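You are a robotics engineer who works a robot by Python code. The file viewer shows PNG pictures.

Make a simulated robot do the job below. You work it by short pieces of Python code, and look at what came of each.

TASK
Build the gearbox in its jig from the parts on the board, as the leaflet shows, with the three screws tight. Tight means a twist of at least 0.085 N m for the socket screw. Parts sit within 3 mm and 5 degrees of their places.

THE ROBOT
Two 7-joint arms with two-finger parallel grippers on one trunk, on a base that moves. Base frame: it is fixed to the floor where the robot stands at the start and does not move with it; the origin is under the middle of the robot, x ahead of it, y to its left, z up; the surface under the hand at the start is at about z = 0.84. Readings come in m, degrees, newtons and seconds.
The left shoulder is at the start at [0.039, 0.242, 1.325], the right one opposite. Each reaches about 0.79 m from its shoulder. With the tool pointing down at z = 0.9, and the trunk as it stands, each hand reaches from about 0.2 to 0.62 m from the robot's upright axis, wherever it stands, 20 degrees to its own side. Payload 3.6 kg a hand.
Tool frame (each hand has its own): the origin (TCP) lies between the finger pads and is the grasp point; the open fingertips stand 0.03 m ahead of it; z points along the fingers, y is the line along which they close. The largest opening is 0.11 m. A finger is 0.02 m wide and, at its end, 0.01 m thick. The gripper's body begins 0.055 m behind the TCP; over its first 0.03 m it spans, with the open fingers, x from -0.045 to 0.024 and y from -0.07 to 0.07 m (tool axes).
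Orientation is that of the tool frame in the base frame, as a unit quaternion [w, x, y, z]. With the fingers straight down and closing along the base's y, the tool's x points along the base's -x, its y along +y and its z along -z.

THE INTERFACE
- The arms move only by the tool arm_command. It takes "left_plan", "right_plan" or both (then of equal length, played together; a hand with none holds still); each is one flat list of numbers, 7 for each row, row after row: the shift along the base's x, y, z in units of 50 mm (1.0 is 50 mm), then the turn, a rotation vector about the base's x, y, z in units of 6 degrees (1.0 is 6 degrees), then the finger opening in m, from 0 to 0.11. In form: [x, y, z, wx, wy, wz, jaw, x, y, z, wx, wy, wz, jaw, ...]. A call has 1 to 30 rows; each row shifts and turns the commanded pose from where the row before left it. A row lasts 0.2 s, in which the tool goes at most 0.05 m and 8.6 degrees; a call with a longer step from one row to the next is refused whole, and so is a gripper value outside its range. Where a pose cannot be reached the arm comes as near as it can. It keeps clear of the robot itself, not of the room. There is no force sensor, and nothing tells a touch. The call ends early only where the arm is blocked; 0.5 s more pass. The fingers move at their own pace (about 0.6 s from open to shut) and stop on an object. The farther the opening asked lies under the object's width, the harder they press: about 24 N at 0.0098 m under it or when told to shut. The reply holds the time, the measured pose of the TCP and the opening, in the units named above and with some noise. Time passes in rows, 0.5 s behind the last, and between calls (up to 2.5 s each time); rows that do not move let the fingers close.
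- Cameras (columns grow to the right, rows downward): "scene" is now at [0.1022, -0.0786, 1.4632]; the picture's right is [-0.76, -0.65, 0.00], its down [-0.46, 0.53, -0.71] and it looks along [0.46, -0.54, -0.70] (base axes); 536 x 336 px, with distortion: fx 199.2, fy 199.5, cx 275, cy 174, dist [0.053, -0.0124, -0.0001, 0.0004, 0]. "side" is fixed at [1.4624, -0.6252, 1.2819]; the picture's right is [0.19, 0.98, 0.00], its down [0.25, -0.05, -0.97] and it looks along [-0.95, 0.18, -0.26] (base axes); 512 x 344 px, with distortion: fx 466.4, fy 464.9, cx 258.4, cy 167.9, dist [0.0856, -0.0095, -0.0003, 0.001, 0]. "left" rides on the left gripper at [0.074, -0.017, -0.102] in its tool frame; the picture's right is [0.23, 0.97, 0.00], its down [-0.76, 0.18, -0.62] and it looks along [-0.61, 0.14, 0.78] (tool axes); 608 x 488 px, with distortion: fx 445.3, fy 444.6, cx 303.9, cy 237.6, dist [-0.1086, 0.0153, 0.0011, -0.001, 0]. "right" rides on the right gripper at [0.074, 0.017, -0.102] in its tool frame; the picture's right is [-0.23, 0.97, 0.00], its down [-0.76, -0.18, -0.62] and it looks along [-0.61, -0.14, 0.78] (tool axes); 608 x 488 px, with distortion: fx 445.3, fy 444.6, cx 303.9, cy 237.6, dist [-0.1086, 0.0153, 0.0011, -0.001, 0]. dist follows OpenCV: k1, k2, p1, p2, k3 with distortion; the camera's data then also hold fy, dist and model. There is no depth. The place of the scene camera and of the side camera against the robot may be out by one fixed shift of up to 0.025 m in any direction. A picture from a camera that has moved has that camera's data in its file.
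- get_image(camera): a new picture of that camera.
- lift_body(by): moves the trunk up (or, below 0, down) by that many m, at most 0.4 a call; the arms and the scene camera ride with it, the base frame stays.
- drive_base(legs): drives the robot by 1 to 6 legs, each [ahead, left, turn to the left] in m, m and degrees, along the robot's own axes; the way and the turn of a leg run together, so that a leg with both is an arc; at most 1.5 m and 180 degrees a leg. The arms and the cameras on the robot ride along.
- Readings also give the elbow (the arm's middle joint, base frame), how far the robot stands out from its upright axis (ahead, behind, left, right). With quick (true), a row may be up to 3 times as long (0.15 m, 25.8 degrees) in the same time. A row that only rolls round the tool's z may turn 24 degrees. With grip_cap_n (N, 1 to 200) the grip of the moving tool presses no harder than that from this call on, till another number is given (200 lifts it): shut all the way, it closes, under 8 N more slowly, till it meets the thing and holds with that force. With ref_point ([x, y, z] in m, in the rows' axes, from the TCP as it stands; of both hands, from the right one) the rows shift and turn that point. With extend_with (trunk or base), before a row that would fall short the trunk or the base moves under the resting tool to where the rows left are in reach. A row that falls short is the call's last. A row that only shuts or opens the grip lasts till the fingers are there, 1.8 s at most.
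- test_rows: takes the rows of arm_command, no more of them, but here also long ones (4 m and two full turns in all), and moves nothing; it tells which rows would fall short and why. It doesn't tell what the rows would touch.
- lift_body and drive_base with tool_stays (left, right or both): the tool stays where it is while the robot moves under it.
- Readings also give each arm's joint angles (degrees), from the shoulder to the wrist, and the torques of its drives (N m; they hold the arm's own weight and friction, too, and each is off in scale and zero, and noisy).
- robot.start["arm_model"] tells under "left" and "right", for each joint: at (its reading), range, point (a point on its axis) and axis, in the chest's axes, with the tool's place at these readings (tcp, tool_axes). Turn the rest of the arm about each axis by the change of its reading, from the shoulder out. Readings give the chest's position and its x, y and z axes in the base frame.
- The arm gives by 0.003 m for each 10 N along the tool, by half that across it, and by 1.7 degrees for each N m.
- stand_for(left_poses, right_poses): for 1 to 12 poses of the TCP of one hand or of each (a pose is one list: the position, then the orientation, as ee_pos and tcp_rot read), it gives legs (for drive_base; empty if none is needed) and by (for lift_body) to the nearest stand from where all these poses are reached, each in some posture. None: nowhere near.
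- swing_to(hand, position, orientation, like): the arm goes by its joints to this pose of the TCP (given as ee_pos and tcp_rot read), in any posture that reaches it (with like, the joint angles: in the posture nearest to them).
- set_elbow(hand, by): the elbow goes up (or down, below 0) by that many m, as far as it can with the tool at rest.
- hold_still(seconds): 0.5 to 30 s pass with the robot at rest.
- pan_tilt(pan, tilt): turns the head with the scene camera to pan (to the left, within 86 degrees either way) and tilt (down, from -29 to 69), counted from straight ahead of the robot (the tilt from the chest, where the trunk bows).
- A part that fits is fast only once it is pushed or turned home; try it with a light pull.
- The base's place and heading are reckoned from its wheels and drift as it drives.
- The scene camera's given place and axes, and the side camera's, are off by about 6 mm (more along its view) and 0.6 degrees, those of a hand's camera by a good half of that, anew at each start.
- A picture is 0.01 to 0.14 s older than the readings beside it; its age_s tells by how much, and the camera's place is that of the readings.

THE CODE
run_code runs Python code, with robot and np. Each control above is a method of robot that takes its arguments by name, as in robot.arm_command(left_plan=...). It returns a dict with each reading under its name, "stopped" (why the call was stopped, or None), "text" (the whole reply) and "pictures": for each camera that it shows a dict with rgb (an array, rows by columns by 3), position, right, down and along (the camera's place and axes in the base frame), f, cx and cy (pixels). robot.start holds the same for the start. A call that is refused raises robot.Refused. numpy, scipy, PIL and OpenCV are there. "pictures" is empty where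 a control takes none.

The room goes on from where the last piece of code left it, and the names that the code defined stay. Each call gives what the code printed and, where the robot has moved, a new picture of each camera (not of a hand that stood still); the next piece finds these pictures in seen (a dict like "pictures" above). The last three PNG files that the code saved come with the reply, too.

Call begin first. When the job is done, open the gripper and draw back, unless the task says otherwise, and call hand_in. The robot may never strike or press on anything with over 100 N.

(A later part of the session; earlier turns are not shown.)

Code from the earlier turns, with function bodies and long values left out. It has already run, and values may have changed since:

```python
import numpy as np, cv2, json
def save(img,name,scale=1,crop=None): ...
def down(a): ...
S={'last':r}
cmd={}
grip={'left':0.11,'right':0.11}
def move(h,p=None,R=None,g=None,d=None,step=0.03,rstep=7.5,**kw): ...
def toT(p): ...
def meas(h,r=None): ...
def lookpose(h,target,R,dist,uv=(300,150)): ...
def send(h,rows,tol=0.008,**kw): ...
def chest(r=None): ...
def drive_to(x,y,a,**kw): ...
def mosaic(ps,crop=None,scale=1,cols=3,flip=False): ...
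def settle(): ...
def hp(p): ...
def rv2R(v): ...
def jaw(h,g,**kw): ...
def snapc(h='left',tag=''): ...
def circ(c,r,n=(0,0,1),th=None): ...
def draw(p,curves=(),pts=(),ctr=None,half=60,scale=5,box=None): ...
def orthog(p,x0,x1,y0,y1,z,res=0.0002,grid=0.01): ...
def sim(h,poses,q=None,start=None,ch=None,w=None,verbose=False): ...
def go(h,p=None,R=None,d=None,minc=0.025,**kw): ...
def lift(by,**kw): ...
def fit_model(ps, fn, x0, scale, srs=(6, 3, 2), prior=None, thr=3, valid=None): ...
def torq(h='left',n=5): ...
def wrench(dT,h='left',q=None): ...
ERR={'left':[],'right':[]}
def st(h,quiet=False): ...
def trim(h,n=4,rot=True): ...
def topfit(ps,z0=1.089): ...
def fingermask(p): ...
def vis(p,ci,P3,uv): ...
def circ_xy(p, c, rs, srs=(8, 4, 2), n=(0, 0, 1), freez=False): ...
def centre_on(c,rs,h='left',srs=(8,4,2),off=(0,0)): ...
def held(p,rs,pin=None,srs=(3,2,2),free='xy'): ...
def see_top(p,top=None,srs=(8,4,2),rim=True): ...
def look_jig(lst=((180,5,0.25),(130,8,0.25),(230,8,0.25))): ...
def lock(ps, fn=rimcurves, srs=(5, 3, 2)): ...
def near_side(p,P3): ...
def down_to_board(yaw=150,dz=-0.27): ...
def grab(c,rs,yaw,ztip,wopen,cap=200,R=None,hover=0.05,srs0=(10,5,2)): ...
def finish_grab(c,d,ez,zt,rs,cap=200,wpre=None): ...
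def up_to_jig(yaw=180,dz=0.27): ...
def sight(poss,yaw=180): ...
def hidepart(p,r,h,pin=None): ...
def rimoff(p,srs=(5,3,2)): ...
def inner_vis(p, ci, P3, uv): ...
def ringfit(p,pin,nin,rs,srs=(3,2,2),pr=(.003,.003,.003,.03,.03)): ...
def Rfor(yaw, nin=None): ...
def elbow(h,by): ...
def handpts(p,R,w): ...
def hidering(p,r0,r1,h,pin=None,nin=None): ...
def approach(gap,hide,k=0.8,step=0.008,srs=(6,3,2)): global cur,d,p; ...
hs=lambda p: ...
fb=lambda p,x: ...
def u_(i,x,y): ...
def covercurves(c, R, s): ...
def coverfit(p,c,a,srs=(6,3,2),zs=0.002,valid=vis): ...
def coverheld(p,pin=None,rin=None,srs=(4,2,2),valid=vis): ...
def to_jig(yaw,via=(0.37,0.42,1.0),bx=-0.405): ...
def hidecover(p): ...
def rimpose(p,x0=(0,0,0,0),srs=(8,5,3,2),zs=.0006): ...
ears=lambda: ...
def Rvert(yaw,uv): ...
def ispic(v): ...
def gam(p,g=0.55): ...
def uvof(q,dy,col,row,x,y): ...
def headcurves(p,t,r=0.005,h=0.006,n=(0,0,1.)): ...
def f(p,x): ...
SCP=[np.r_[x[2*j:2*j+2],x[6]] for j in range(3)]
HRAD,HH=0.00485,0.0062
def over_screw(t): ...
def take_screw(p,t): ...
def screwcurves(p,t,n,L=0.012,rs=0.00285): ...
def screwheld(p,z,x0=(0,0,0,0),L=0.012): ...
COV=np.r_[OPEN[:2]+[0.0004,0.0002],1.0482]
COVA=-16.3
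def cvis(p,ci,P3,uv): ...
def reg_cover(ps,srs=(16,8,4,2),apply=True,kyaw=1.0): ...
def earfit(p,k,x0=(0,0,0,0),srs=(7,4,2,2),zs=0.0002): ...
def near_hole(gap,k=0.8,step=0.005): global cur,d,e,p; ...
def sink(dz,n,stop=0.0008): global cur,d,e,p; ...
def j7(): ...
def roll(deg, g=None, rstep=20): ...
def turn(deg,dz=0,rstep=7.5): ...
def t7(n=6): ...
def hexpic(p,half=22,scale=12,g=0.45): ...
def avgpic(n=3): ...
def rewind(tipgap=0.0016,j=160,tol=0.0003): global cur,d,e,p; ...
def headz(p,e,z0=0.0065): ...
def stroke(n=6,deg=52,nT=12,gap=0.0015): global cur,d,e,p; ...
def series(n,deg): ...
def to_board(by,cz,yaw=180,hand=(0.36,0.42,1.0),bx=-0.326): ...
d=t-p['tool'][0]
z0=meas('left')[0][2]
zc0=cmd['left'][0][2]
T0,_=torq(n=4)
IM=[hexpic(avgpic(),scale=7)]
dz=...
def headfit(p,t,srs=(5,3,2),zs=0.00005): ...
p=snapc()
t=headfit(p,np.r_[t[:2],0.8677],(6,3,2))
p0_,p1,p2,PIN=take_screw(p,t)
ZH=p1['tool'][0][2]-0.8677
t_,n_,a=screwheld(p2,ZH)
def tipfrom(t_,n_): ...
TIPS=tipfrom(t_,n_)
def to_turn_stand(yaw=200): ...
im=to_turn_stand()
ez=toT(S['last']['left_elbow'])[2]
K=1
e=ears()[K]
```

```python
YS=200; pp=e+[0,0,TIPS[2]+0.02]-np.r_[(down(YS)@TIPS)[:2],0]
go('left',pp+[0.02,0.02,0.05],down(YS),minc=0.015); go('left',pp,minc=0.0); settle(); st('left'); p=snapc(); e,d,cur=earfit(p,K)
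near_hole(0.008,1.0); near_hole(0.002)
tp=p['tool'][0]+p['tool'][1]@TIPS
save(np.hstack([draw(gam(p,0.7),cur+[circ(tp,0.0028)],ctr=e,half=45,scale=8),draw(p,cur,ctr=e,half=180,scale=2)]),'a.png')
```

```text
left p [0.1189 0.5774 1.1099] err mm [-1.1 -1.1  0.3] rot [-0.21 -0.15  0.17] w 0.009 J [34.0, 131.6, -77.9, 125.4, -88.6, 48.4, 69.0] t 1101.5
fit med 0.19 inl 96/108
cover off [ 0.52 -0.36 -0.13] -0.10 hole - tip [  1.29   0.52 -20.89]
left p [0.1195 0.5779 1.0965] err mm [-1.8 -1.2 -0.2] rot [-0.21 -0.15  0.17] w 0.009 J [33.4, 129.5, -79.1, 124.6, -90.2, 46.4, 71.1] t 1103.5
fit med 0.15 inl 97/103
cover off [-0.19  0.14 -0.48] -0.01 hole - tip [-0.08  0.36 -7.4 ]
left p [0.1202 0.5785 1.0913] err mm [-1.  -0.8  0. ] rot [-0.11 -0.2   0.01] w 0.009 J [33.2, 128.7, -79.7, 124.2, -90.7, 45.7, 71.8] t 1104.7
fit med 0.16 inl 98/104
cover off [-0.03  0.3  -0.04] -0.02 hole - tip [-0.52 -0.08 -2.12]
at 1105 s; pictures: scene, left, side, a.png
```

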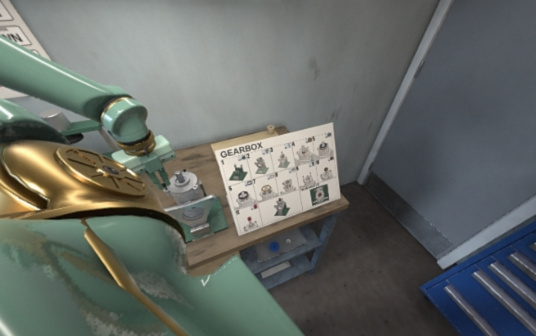

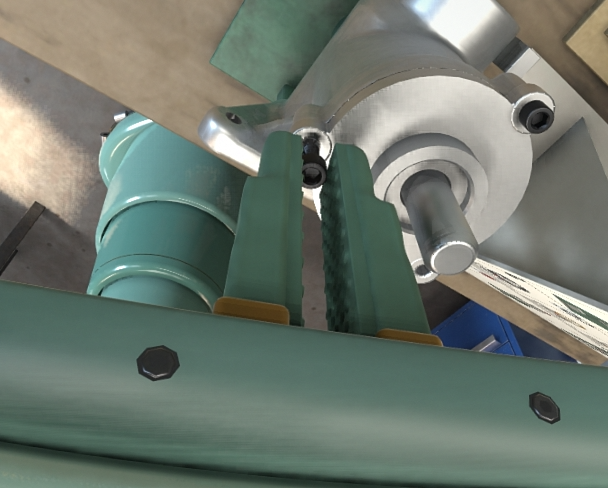

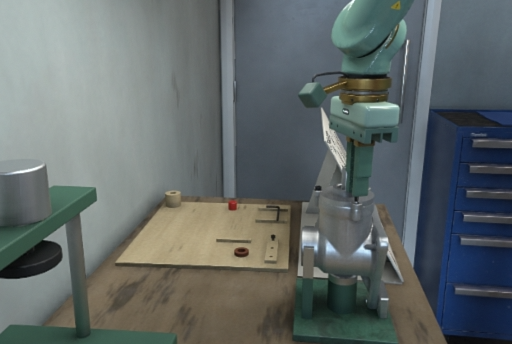

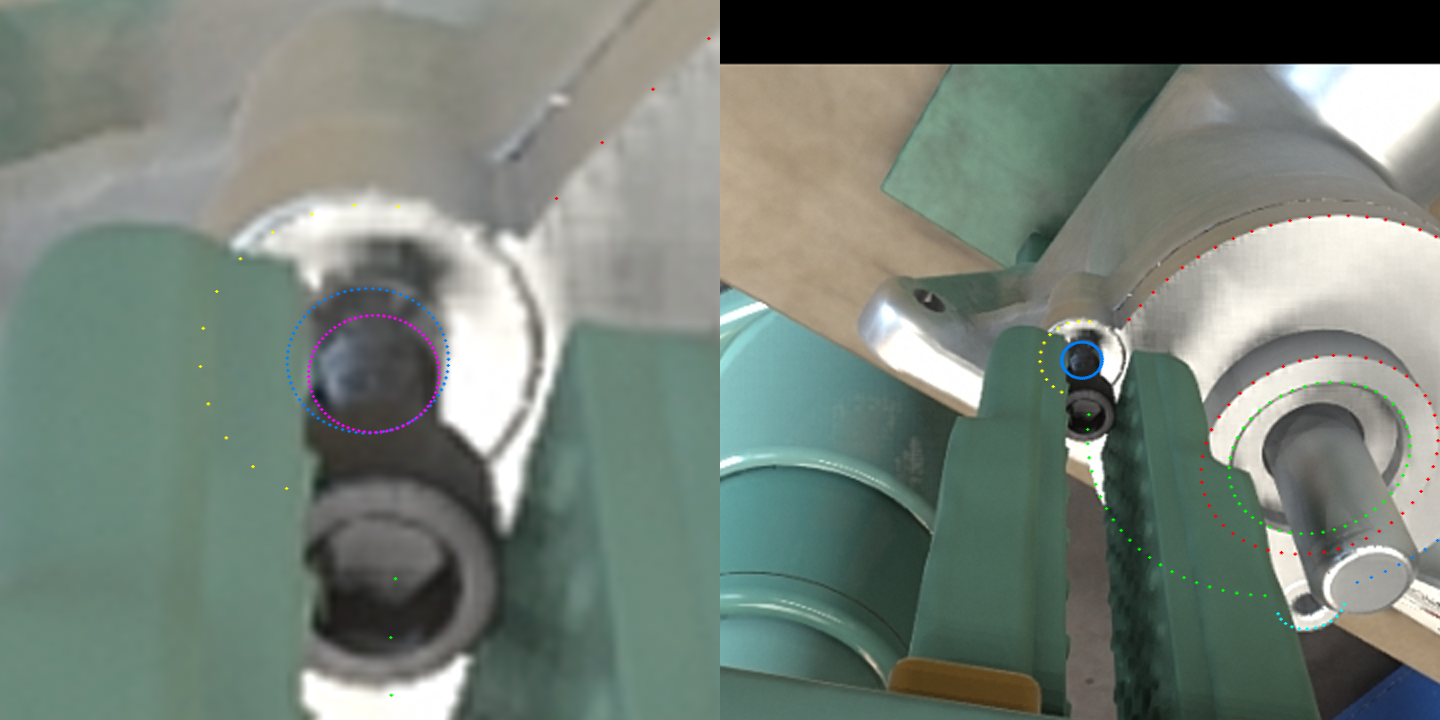

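```python
def turn(deg,dz=0,piv=None,rstep=7.5):
    ax=-cmd['left'][1][:,2]; n=int(np.ceil(abs(deg)/rstep)); R=cmd['left'][1].copy(); rows=[]; pv=np.zeros(3) if piv is None else np.r_[piv[:2],0]
    for i in range(n):
        R2=rv2R(-ax*np.radians(deg/n))@R; s=R@pv-R2@pv+[0,0,-dz/n]; R=R2; rows.append([*(s/0.05),*(-ax*deg/n/6),grip['left']])
    return send('left',rows)
def pulltest(dz=0.0035):
    global p,e,d,cur
    settle(); p=avgpic(2); e,d,cur=earfit(p,K); z0=d[2]; T0,_=torq(n=3); move('left',d=[0,0,dz],step=0.001); T1,_=torq(n=3); p=avgpic(2); e,d,cur=earfit(p,K); print('rise %.2f'%((z0-d[2])*1000)); wrench(T1-T0); r_=z0-d[2]
    move('left',d=[0,0,-dz+0.001],step=0.001); return r_
move('left',d=[-0.0005,0,-0.0005]); d=d+[0,0,0.0005]
hit=sink(0.002,7,stop=0.0011)
a=draw(gam(p,0.7),cur,ctr=e,half=45,scale=8)
if hit and d[2]>0.0075:
    turn(180,0.0004,TIPS); st('left'); pulltest()
save(np.hstack([a,draw(gam(p,0.7),cur,ctr=e,half=180,scale=2)]),'a.png')
```

```text
fit med 0.19 inl 88/93
cover off [ 0.1   0.54 -0.16] -3.07 hole - tip [2.78 0.11 0.11]
   lag 0.27 err [-1.  -0.2  0.5]
fit med 0.18 inl 94/99
cover off [-0.17  0.3   0.18] 0.08 hole - tip [ 0.96 -0.58  1.61]
   lag 0.77 err [-2.   0.1  0.9]
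fit med 0.17 inl 97/102
cover off [ 0.72 -0.44 -0.72] 0.07 hole - tip [ 0.78 -0.25  3.29]
   lag 1.10 err [-0.8 -1.   0.4]
fit med 0.16 inl 95/97
cover off [ 0.15  0.36 -0.26] 0.14 hole - tip [ 1.05 -0.15  6.1 ]
   lag 0.28 err [-1.5 -0.9  0.3]
fit med 0.14 inl 94/99
cover off [ 0.22  0.57 -0.47] 0.66 hole - tip [0.84 0.17 8.63]
   lag -0.25 err [-2.8 -0.5 -0.6]
fit med 0.16 inl 90/97
cover off [-0.29  1.33 -0.08] 0.45 hole - tip [0.87 0.31 8.96]
   lag 1.42 err [-3.   0.   1.3]
left p [0.1197 0.5775 1.0808] err mm [ 0.4 -1.   2.4] rot [ 0.09 -0.31  0.09] w 0.0089 J [29.4, 127.5, -79.2, 124.1, -90.8, 41.8, -105.4] t 1117.2
fit med 0.17 inl 98/102
cover off [ 0.52 -1.06  0.05] 0.67 hole - tip [-1.28 -1.18  9.37]
fit med 0.20 inl 100/102
cover off [-1.37 -1.51  0.26] 0.97 hole - tip [-1.22 -1.16  9.18]
rise 0.19
Fz,Mx,My [10.9906  0.3671 -0.3314] res [-0.07 -0.    0.29  0.85 -0.08  0.01  0.02]
at 1123 s; pictures: scene, left, side, a.png
```

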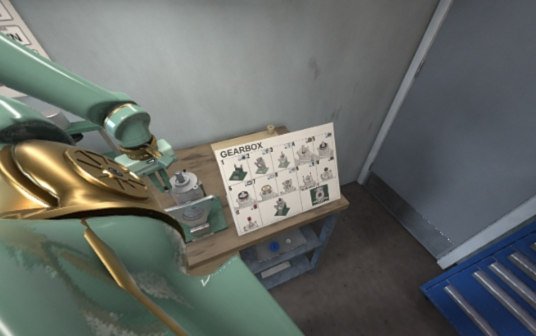

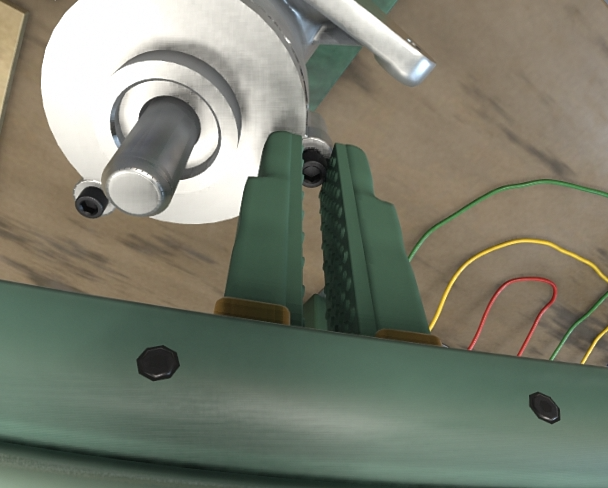

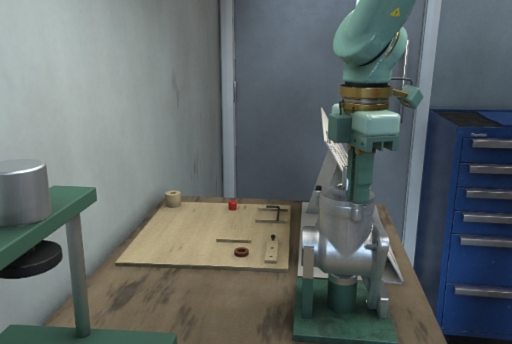

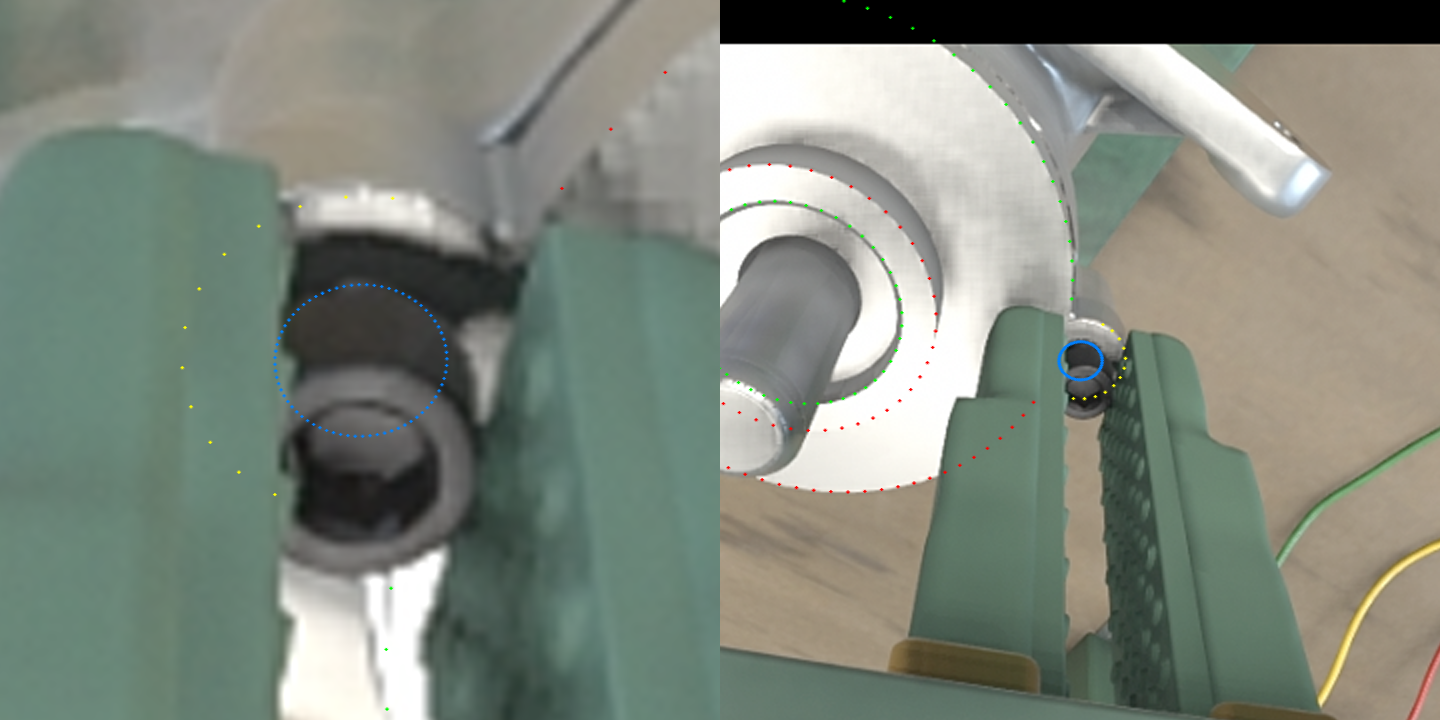

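```python
def rewind2(jlook,tipgap=0.002,j=160):
    global p,e,d,cur
    jaw('left',0.0145); move('left',d=[0,0,0.002]); roll(jlook-j7()); settle(); p=avgpic(2); e,d,cur=earfit(p,K); hz=headz(p,e,0.007)
    for it in range(3):
        gap=0.0114-d[2]
        if gap<tipgap+0.0004 and np.linalg.norm(d[:2])<0.0009: break
        move('left',d=[d[0]*0.7,d[1]*0.7,min(0,max(tipgap-gap,-0.003))*0.9],step=0.001); settle(); p=avgpic(2); e,d,cur=earfit(p,K)
    im=hexpic(p,scale=7); print('  tip gap %.2f'%((0.0114-d[2])*1000)); roll(j-j7()); return im,hz
TIPS=np.array([0,0,0.0396]); IM=[]
for s in range(3):
    im,hz=rewind2(70); IM.append(im)
    jaw('left',0.0); settle(); IM.append(hexpic(avgpic(2),scale=7)); turn(155,0.0004); IM.append(hexpic(avgpic(2),scale=7)); turn(155,0.0004); st('left'); IM.append(hexpic(avgpic(2),scale=7))
save(mosaic(IM,cols=4),'a.png')
```

```text
fit med 0.20 inl 104/107
cover off [ 0.47  0.45 -0.42] 0.72 hole - tip [ 1.11 -0.23  4.97]
fit med 0.37 inl 39/45
  head top over ear 6.27 [-0.01  0.29]
fit med 0.23 inl 98/106
cover off [ 0.87 -0.42  0.85] 0.78 hole - tip [ 0.61 -0.39  7.92]
fit med 0.18 inl 96/103
cover off [-0.36 -0.4   0.94] 0.67 hole - tip [0.45 0.16 9.78]
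  tip gap 1.62
left p [0.119  0.5773 1.0773] err mm [-1.5 -0.8  0.8] rot [-0.16  0.02  0.17] w 0.0084 J [29.1, 127.1, -79.3, 123.8, -90.3, 41.4, -149.9] t 1140.8
fit med 0.19 inl 101/105
cover off [-0.13  0.27  0.34] 0.71 hole - tip [0.33 0.04 6.98]
fit med 0.14 inl 50/51
  head top over ear 7.12 [-0.67  0.  ]
fit med 0.17 inl 98/103
cover off [ 0.48 -0.    0.21] 0.66 hole - tip [-0.09  0.05  8.96]
fit med 0.18 inl 100/105
cover off [ 0.47 -0.02  0.21] 0.66 hole - tip [-0.2   0.22  9.26]
  tip gap 2.14
left p [0.1191 0.5782 1.0768] err mm [-1.6  0.   1.6] rot [-0.03 -0.32  0.14] w 0.0086 J [27.7, 127.2, -78.8, 123.8, -89.8, 40.1, -148.9] t 1159.4
fit med 0.23 inl 100/106
cover off [ 0.52  0.33 -0.08] 0.62 hole - tip [-0.08 -0.47  7.55]
fit med 0.15 inl 50/51
  head top over ear 6.43 [-0.74 -0.  ]
fit med 0.20 inl 101/105
cover off [ 0.08 -0.65 -0.51] 0.59 hole - tip [-0.11  0.3   9.6 ]
  tip gap 1.80
left p [0.1192 0.5774 1.0774] err mm [-1.4 -0.5  2.7] rot [0.09 0.07 0.17] w 0.0086 J [27.4, 127.1, -78.6, 123.8, -89.9, 40.2, -149.3] t 1176.6
at 1177 s; pictures: scene, left, side, a.png
```

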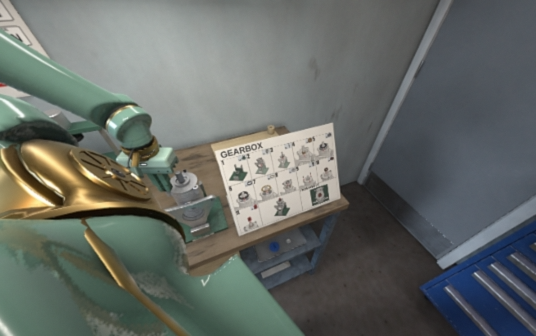

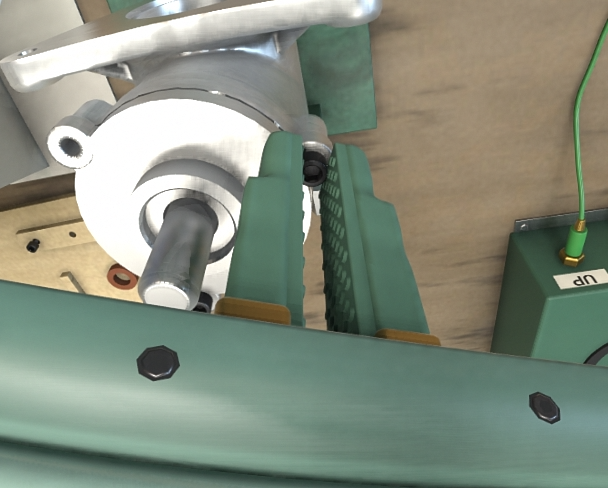

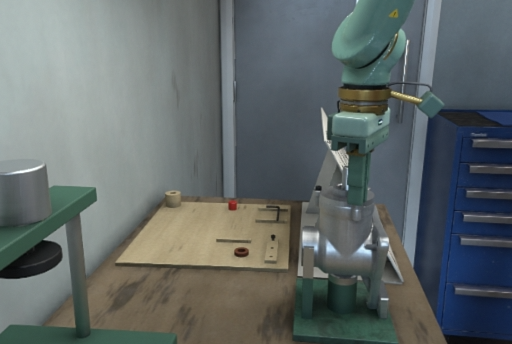

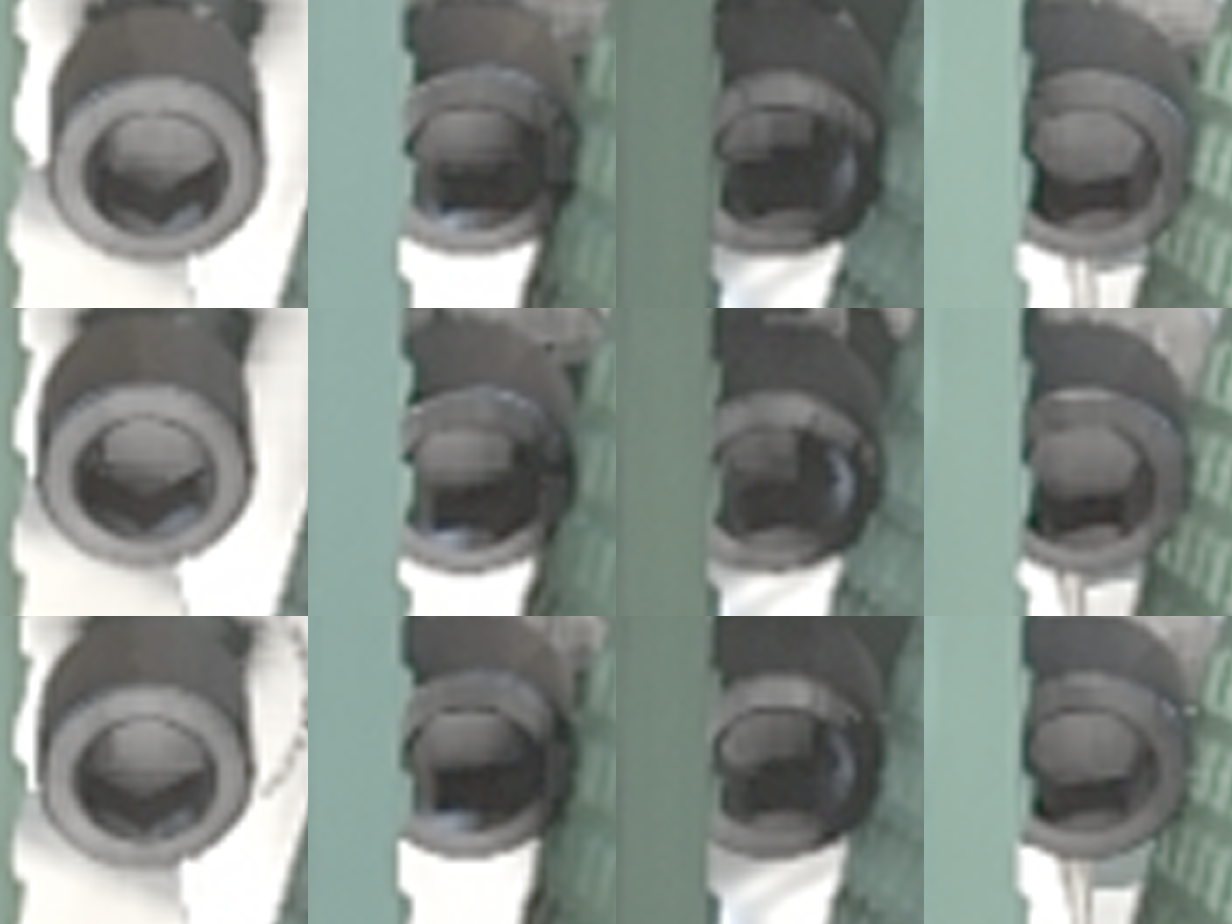

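```python
jaw('left',0.0145); move('left',d=[0,0,0.003]); roll(70-j7()); move('left',d=[0,0,0.02],step=0.005); move('left',d=[0,0,0.045],g=0.03)
def lookdown(k,yaw,dist=0.205,uv=(300,45)):
    e=ears()[k]; R=Rvert(yaw,uv); pp=lookpose('left',e,R,dist,uv)+[0.0045,-0.002,0]; print(pp,sim('left',[(pp,R)]))
    go('left',pp,R,minc=0.012); settle(); st('left'); q=avgpic(4)
    cc,aa=coverfit(q,COV,COVA,valid=cvis); e=cc+0.0445*np.array([np.cos(np.radians(aa+120*k)),np.sin(np.radians(aa+120*k)),0]); print('cam-e',(q['position']-e)*1000)
    return q,e,orthog(gam(q,0.6),e[0]-0.01,e[0]+0.01,e[1]-0.01,e[1]+0.01,e[2],res=0.00003,grid=1)
for yaw in (150,180,210,240):
    e=ears()[2]; R=Rvert(yaw,(300,45)); pp=lookpose('left',e,R,0.205,(300,45)); print(yaw,np.round(pp,3),sim('left',[(pp+[0,0,0.01],R),(pp,R)]))
```

```text
150 [0.053 0.517 1.135] (False, 0.022, array([  29.,  136.,  -67.,  142., -126.,   46.,   69.]), 2)
180 [0.052 0.493 1.135] (False, 0.021, array([  16.,  131.,  -49.,  142., -122.,   57.,  101.]), 2)
210 [0.064 0.472 1.135] (True, 0.017, array([   6.,  126.,  -35.,  139., -112.,   68.,  121.]), 5)
240 [0.085 0.459 1.135] (True, 0.015, array([   1.,  124.,  -29.,  128., -101.,   73.,  136.]), 11)
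at 1183 s; pictures: scene, left, side
```

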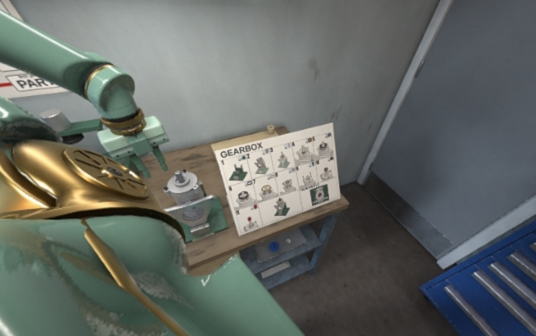

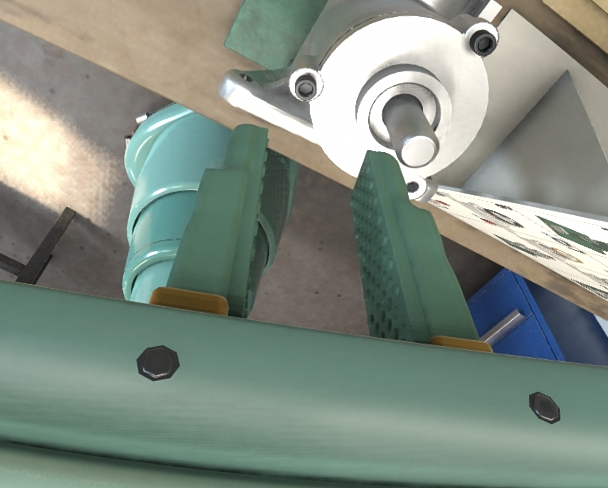

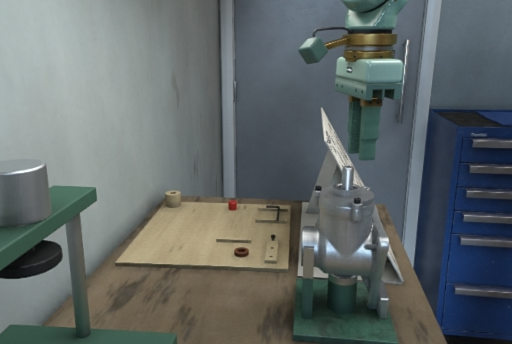

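```python
move('left',d=[0,0,0.015])
q,e_,im=lookdown(2,60,dist=0.21); save(im,'a.png')
```

```text
[0.1153 0.5471 1.14  ] (True, 0.015, array([ 55., 133., -83., 123., -80.,  59., -86.]), 8)
left p [0.1153 0.5475 1.1434] err mm [0.  0.4 3.4] rot [0.16 0.01 0.32] w 0.0298 J [51.9, 133.7, -81.6, 123.2, -77.3, 56.9, -86.4] t 1188.0
fit med 0.17 inl 126/136
cover [ 130.44  534.59 1048.02] -15.97 rel [ 15.21 -12.61 -95.08]
cam-e [  7.7956   0.5386 206.0677]
at 1188 s; pictures: scene, left, side, a.png
```

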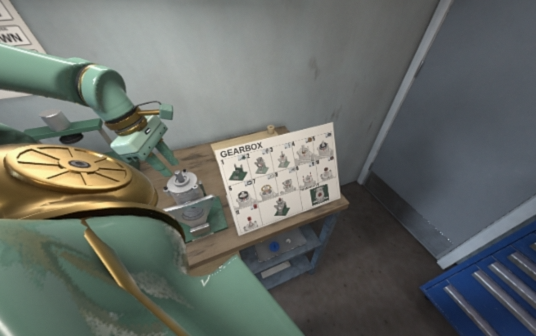

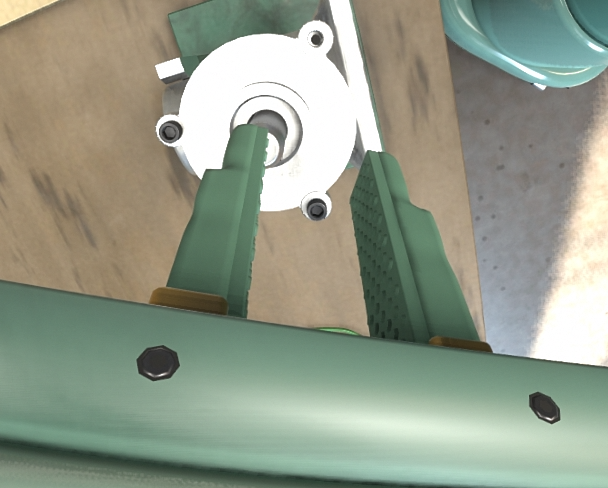

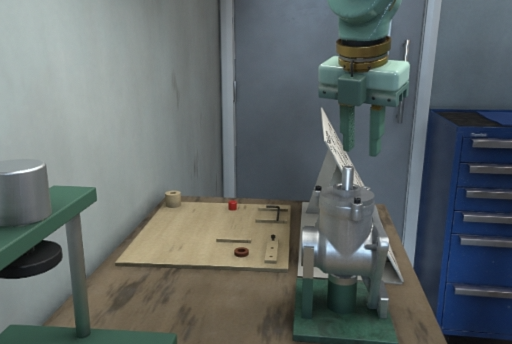

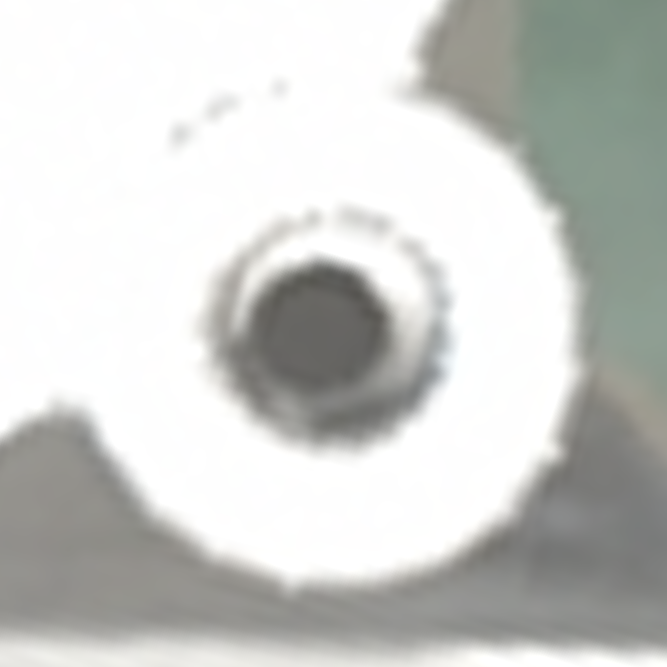

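```python
move('left',d=[0,0,0.03]); go('left',[0.2,0.55,1.2],down(150),g=0.11); trim('left',1,rot=False); go('left',[0.24,0.52,1.2],down(180))
to_board(0.52,1.19,180,hand=(0.37,0.47,0.99))
ps=sight([[0.37,0.42,0.985],[0.37,0.33,0.97]],180)
go('left',[0.28,0.30,0.94],down(180))
p,t=over_screw(np.r_[SCP[2][:2],0.8677])
save(draw(gam(p),[a for a,_ in headcurves(p,t,HRAD,HH)],ctr=t,half=80,scale=4),'a.png')
```

```text
trim [0.  0.4 3.4] [0. 0. 0.] 1
base (array([-0.3245,  0.5218]), np.float64(-70.01)) None [0.386, 0.306, 0.721, 0.609] []
chest [-0.309   0.4728  1.1934] None []
left p [0.3524 0.4707 1.0316] err mm [0. 0. 0.] rot [0. 0. 0.] w 0.1097 J [16.2, 129.1, -48.2, 99.1, -66.1, 64.6, 27.7] t 1198.2
elbow [0.1617 0.6305 1.3714]
left p [0.3697 0.4196 0.9857] err mm [-0.3 -0.4  0.7] rot [-0.02  0.16  0.13] w 0.1097 J [1.8, 120.2, -33.9, 91.4, -70.3, 63.7, 34.0] t 1199.8
left p [0.3695 0.3302 0.9705] err mm [-0.5  0.2  0.5] rot [-0.11  0.23  0.13] w 0.1097 J [-24.7, 120.1, -6.1, 81.5, -70.5, 66.6, 39.2] t 1201.5
reg 57 / 82 shift [-1.  0.] yaw 0.15 rms 0.98
frame -102.63960618876732 [ 0.3841 -0.121   0.    ] base (array([-0.3237,  0.5235]), np.float64(-70.16))
reg 56 / 81 shift [ 0. -0.] yaw 0.01 rms 0.97
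frame -102.62993139048757 [ 0.384  -0.1211  0.    ] base (array([-0.3237,  0.5237]), np.float64(-70.17))
left p [0.2574 0.292  0.915 ] err mm [ 2.2 -0.8 -0.9] rot [ 0.23  0.11 -0.03] w 0.0234 J [-32.4, 127.0, -1.7, 102.7, -75.6, 48.1, 71.3] t 1204.5
fit med 0.13 inl 58/59
head [256.62 290.95 867.69] rel [ -0.76  -1.45 -47.26]
left p [0.2546 0.291  0.9001] err mm [ 0.1 -0.4 -0.7] rot [ 0.23  0.11 -0.03] w 0.0234 J [-35.9, 127.1, -0.2, 102.1, -75.9, 46.0, 73.0] t 1205.9
fit med 0.14 inl 50/59
head [256.21 291.84 867.68] rel [  1.66   0.28 -32.6 ]
at 1206 s; pictures: scene, right, left, side, a.png
```

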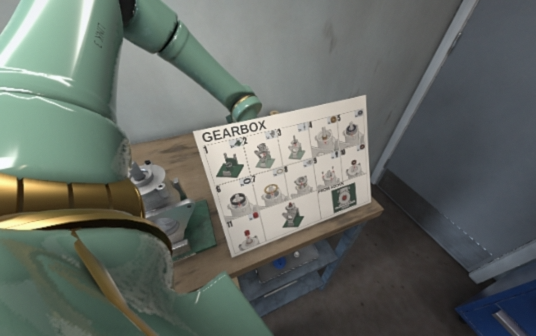

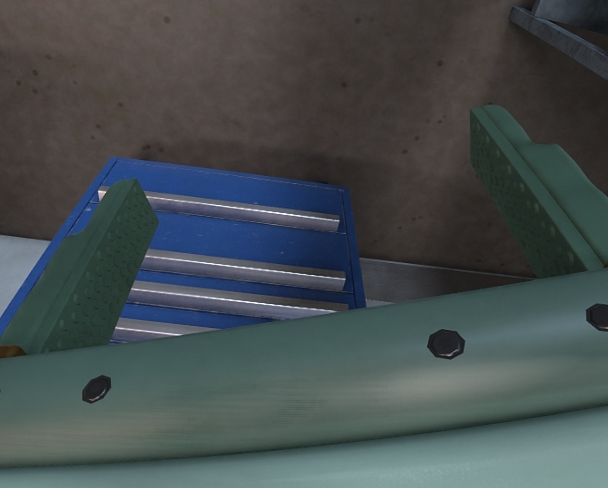

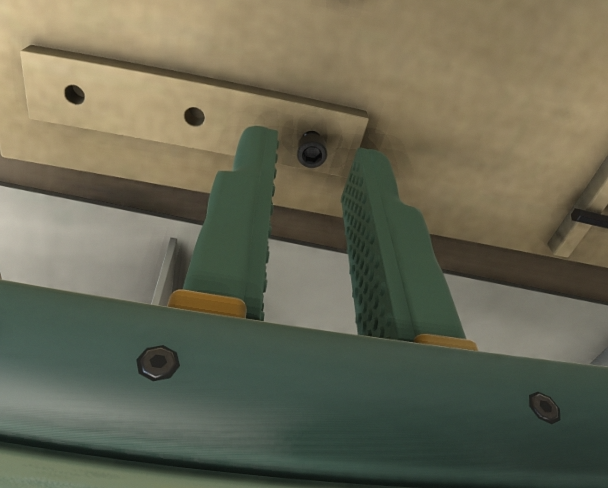

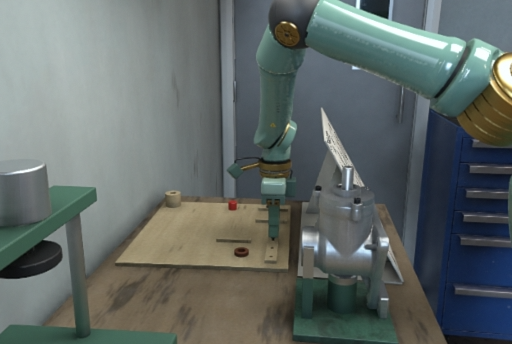

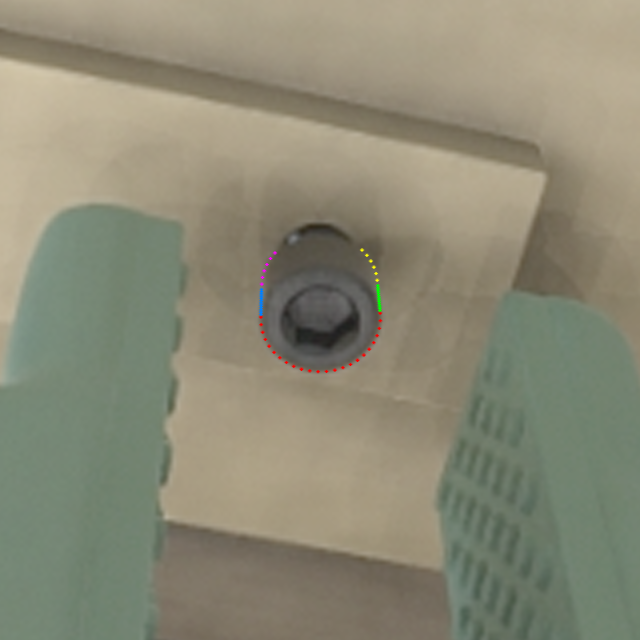

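```python
p0_,p1,p2,PIN=take_screw(p,t); ZH=0.5*(p1['tool'][0][2]+p1['cmd'][0][2]+np.mean([a[2] for a,_ in ERR['left'][-5:]]))-0.8677
t_,n_,a=screwheld(p2,ZH); TIPS=tipfrom(t_,n_)+[0.0003,0,0]; print(TIPS)
im=to_turn_stand()
ez=toT(S['last']['left_elbow'])[2]
if ez>1.52: elbow('left',1.5-ez)
K=2; e=ears()[K]; YS=135; pp=e+[0,0,TIPS[2]+0.02]-np.r_[(down(YS)@TIPS)[:2],0]
print(sim('left',[([0.14,0.53,1.175],down(170)),(pp+[0,0,0.05],down(YS)),(pp,down(YS))],verbose=True))
save(np.hstack([a[:650,:650],im]),'a.png')
```

```text
left p [0.2551 0.2904 0.891 ] err mm [-0.5 -1.2  0.1] rot [ 0.23  0.11 -0.03] w 0.0177 J [-38.0, 127.0, 0.6, 101.3, -76.0, 44.9, 73.4] t 1207.3
fit med 0.26 inl 52/60
head [253.73 290.39 865.02] rel [ -0.99  -0.54 -25.92]
left p [0.2552 0.2901 0.8908] err mm [-0.5 -1.5 -0.1] rot [ 0.23  0.11 -0.03] w 0.0088 J [-38.1, 127.0, 0.7, 101.2, -75.9, 44.9, 73.4] t 1208.4
left p [0.255  0.2919 0.9338] err mm [-0.7  0.3  0.9] rot [ 0.23  0.11 -0.03] w 0.0088 J [-28.9, 127.7, -2.7, 103.5, -74.7, 50.6, 69.8] t 1211.0
fit med 0.10 inl 33/35
head [ 0.76 -0.07 23.03] tilt [ 2.1 -0.9] tip [ 0.09  0.2  41.22]
[0.0007 0.0001 0.0412]
chest [-0.3203  0.5071  1.3455] None []
base (array([-0.4465,  0.5139]), np.float64(-70.17)) None [0.385, 0.319, 0.748, 0.61] []
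left p [0.2526 0.4964 1.2069] err mm [0. 0. 0.] rot [0. 0. 0.] w 0.0088 J [3.2, 130.3, -45.1, 90.2, -59.0, 68.1, 38.5] t 1218.7
left p [0.216  0.5106 1.1686] err mm [ 1.   0.6 -1.4] rot [-0.11  0.02  0.09] w 0.0088 J [1.3, 134.2, -51.5, 101.9, -51.2, 52.8, 77.9] t 1220.5
fit med 0.16 inl 138/146
cover shift [ 1.46  1.01 -0.23] yaw 0.18
frame -102.5032097886338 [ 0.3842 -0.1238  0.    ] base (array([-0.448 ,  0.5141]), np.float64(-70.3))
elbow [0.0278 0.629  1.5495]
None [0.0392 0.6942 1.4956] []
left p [0.2148 0.5098 1.1686] err mm [ 1.3  1.  -1.4] rot [-0.11  0.02  0.09] w 0.0088 J [22.3, 123.8, -53.0, 101.8, -79.0, 69.1, 87.9] t 1221.6
   [ 35. 132. -61. 121. -85.  67.  34.] [-0.    0.74  1.51] True 0.048
   [ 36. 129. -59. 130. -92.  67.  12.] [0.01 0.74 1.5 ] True 0.044
   [ 34. 123. -65. 129. -99.  60.  20.] [0.03 0.72 1.48] True 0.023
(True, 0.023, array([ 34., 123., -65., 129., -99.,  60.,  20.]), 14)
at 1222 s; pictures: scene, right, left, side, a.png
```

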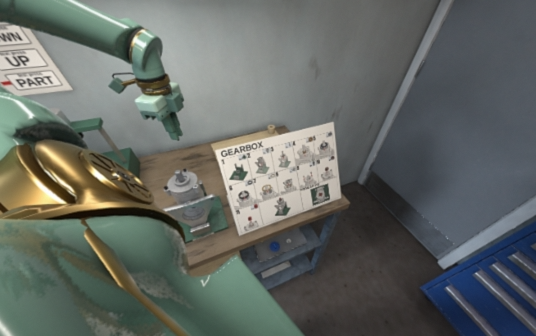

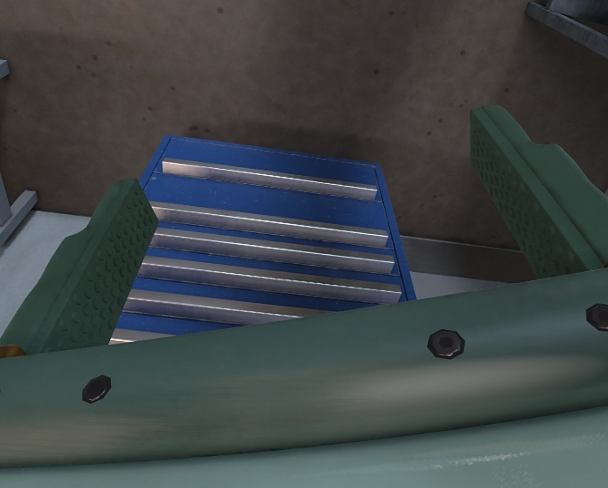

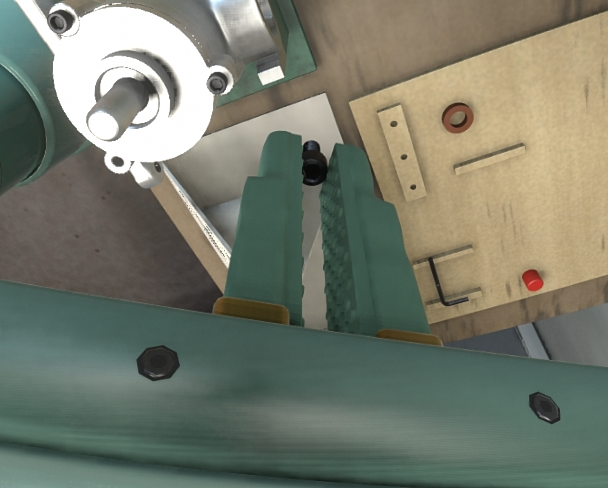

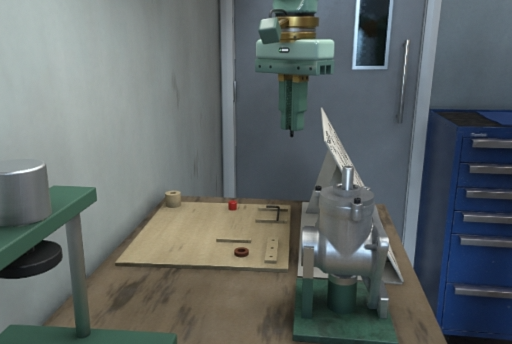

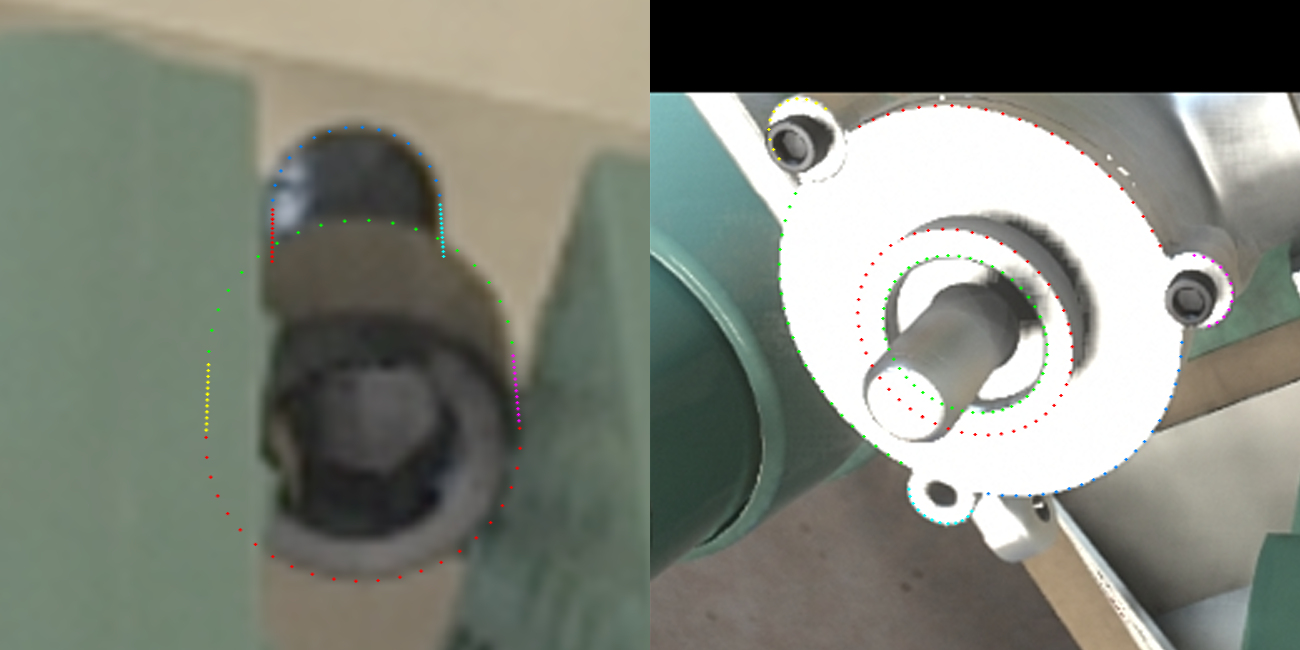

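```python
go('left',[0.14,0.53,1.175],down(170)); go('left',pp+[0,0,0.05],down(YS)); go('left',pp,minc=0.0); settle(); st('left'); p=snapc(); e,d,cur=earfit(p,K)
near_hole(0.008,1.0); near_hole(0.002)
tp=p['tool'][0]+p['tool'][1]@TIPS
save(np.hstack([draw(gam(p,0.7),cur+[circ(tp,0.0028)],ctr=e,half=45,scale=8),draw(p,cur,ctr=e,half=180,scale=2)]),'a.png')
```

```text
left p [0.0951 0.5049 1.1113] err mm [-2.1  0.2  1.9] rot [ 0.06 -0.1   0.02] w 0.0088 J [27.8, 124.8, -62.1, 129.4, -96.2, 55.2, 20.8] t 1226.5
fit med 0.14 inl 103/117
cover off [-0.63 -0.24  0.28] -0.00 hole - tip [  0.9   -1.07 -21.65]
left p [0.0971 0.5031 1.0975] err mm [-1.  -0.5  1.7] rot [ 0.11 -0.2   0.02] w 0.0088 J [26.8, 122.6, -62.9, 128.5, -98.3, 53.8, 22.8] t 1228.0
fit med 0.20 inl 110/123
cover off [-0.56 -0.77  0.17] -0.05 hole - tip [-0.85  0.32 -7.79]
left p [0.0966 0.5033 1.0909] err mm [-0.8 -0.6  0.9] rot [ 0.11 -0.2   0.02] w 0.0088 J [26.4, 121.8, -63.5, 128.3, -99.4, 53.0, 23.9] t 1229.5
fit med 0.17 inl 110/120
cover off [-0.86 -0.75  0.42] -0.13 hole - tip [-0.41 -0.17 -1.26]
at 1230 s; pictures: scene, left, side, a.png
```

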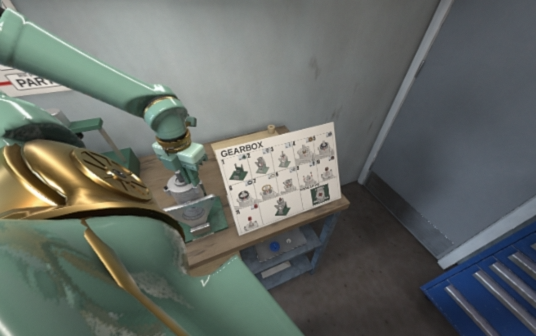

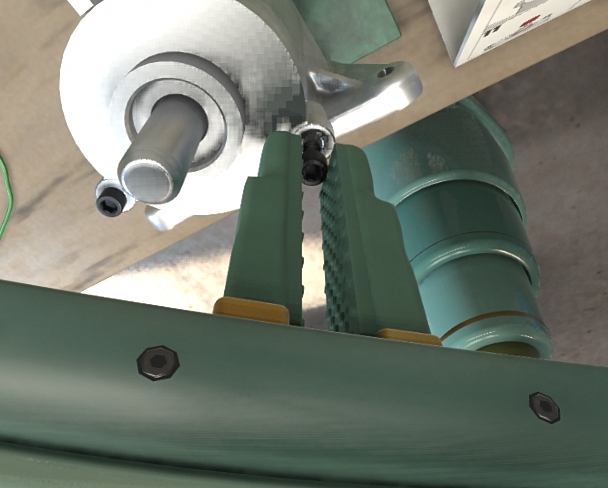

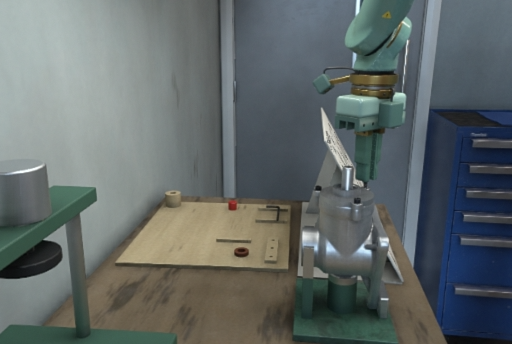

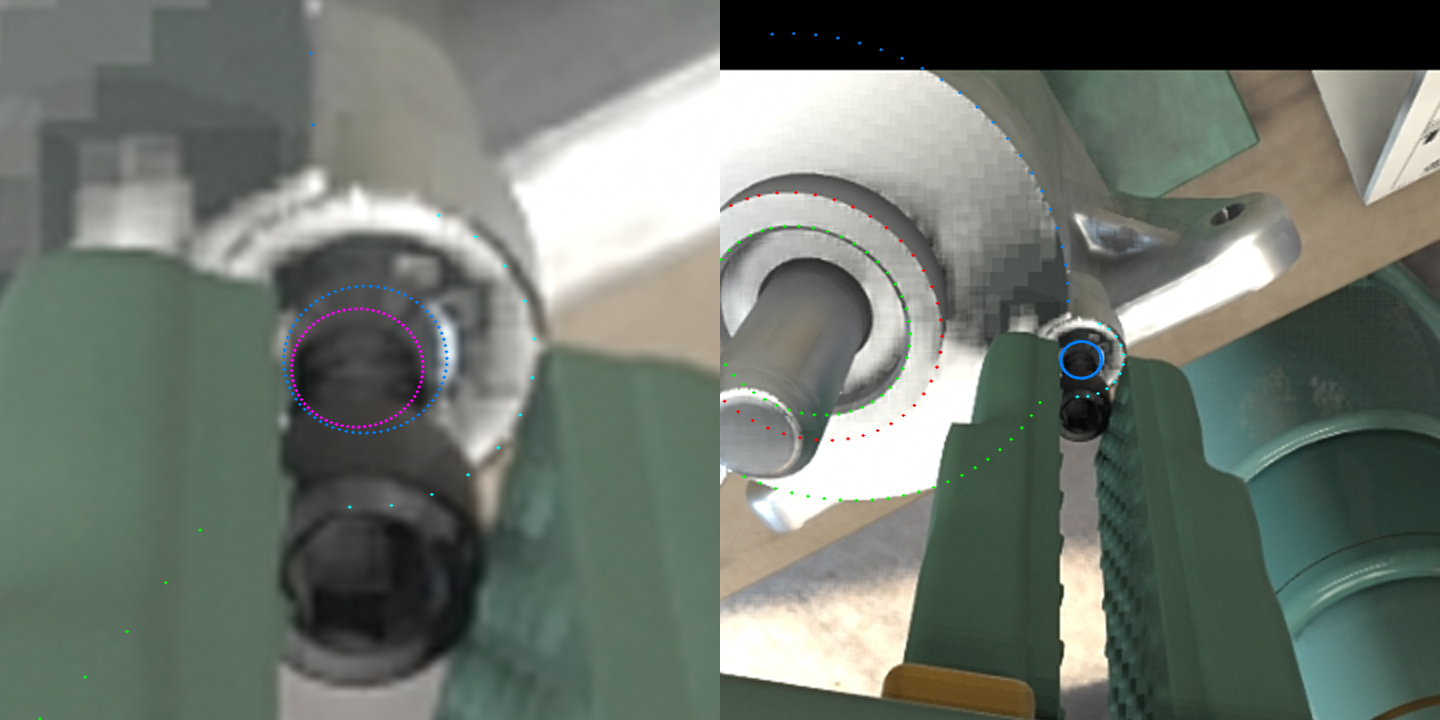

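```python
move('left',d=[-0.0003,0,-0.0005]); d=d+[0,0,0.0005]
hit=sink(0.002,7,stop=0.0013)
a=draw(gam(p,0.7),cur,ctr=e,half=45,scale=8)
if hit and d[2]>0.0075:
    turn(175,0.0004,TIPS); st('left'); pulltest(0.003)
save(np.hstack([a,draw(gam(p,0.7),cur,ctr=e,half=180,scale=2)]),'a.png')
```

```text
fit med 0.22 inl 104/113
cover off [-0.6  -0.19  0.22] -0.08 hole - tip [0.12 0.06 1.69]
   lag -0.45 err [-0.8  0.5  0. ]
fit med 0.20 inl 101/111
cover off [-0.2  -1.45  0.57] -0.14 hole - tip [-0.57 -0.37  4.44]
   lag -1.20 err [-0.2 -1.   0.3]
fit med 0.20 inl 108/118
cover off [-0.67 -0.51  0.19] -0.07 hole - tip [ 0.3  -0.59  5.61]
   lag -0.37 err [-1.5  0.4  0.9]
fit med 0.17 inl 107/116
cover off [-0.85 -0.86 -0.05] -0.22 hole - tip [0.3  0.27 7.02]
   lag 0.22 err [-1.7 -0.6  1. ]
fit med 0.23 inl 101/111
cover off [-1.07 -0.75  0.36] -0.18 hole - tip [ 0.46 -0.06  8.57]
   lag 0.67 err [-2.1 -0.5  1.6]
fit med 0.24 inl 103/114
cover off [-1.07 -0.87  0.33] -0.17 hole - tip [ 0.45 -0.05  8.6 ]
   lag 2.63 err [-2.2 -0.7  3.6]
left p [0.0965 0.5027 1.0801] err mm [-1.6 -0.2  3. ] rot [ 0.22 -0.14  0.32] w 0.0088 J [14.1, 123.6, -58.2, 127.6, -94.5, 43.5, -148.0] t 1242.2
fit med 0.15 inl 92/97
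cover off [-1.49 -0.71  0.29] 0.78 hole - tip [ 0.4  -0.7   9.27]
fit med 0.15 inl 88/94
cover off [-1.38 -1.28  0.01] 0.81 hole - tip [ 0.4  -0.71  9.26]
rise 0.01
Fz,Mx,My [ 8.8307 -0.0301 -0.6564] res [ 0.14  0.27 -0.01  0.71 -0.05 -0.01 -0.01]
at 1247 s; pictures: scene, left, side, a.png
```

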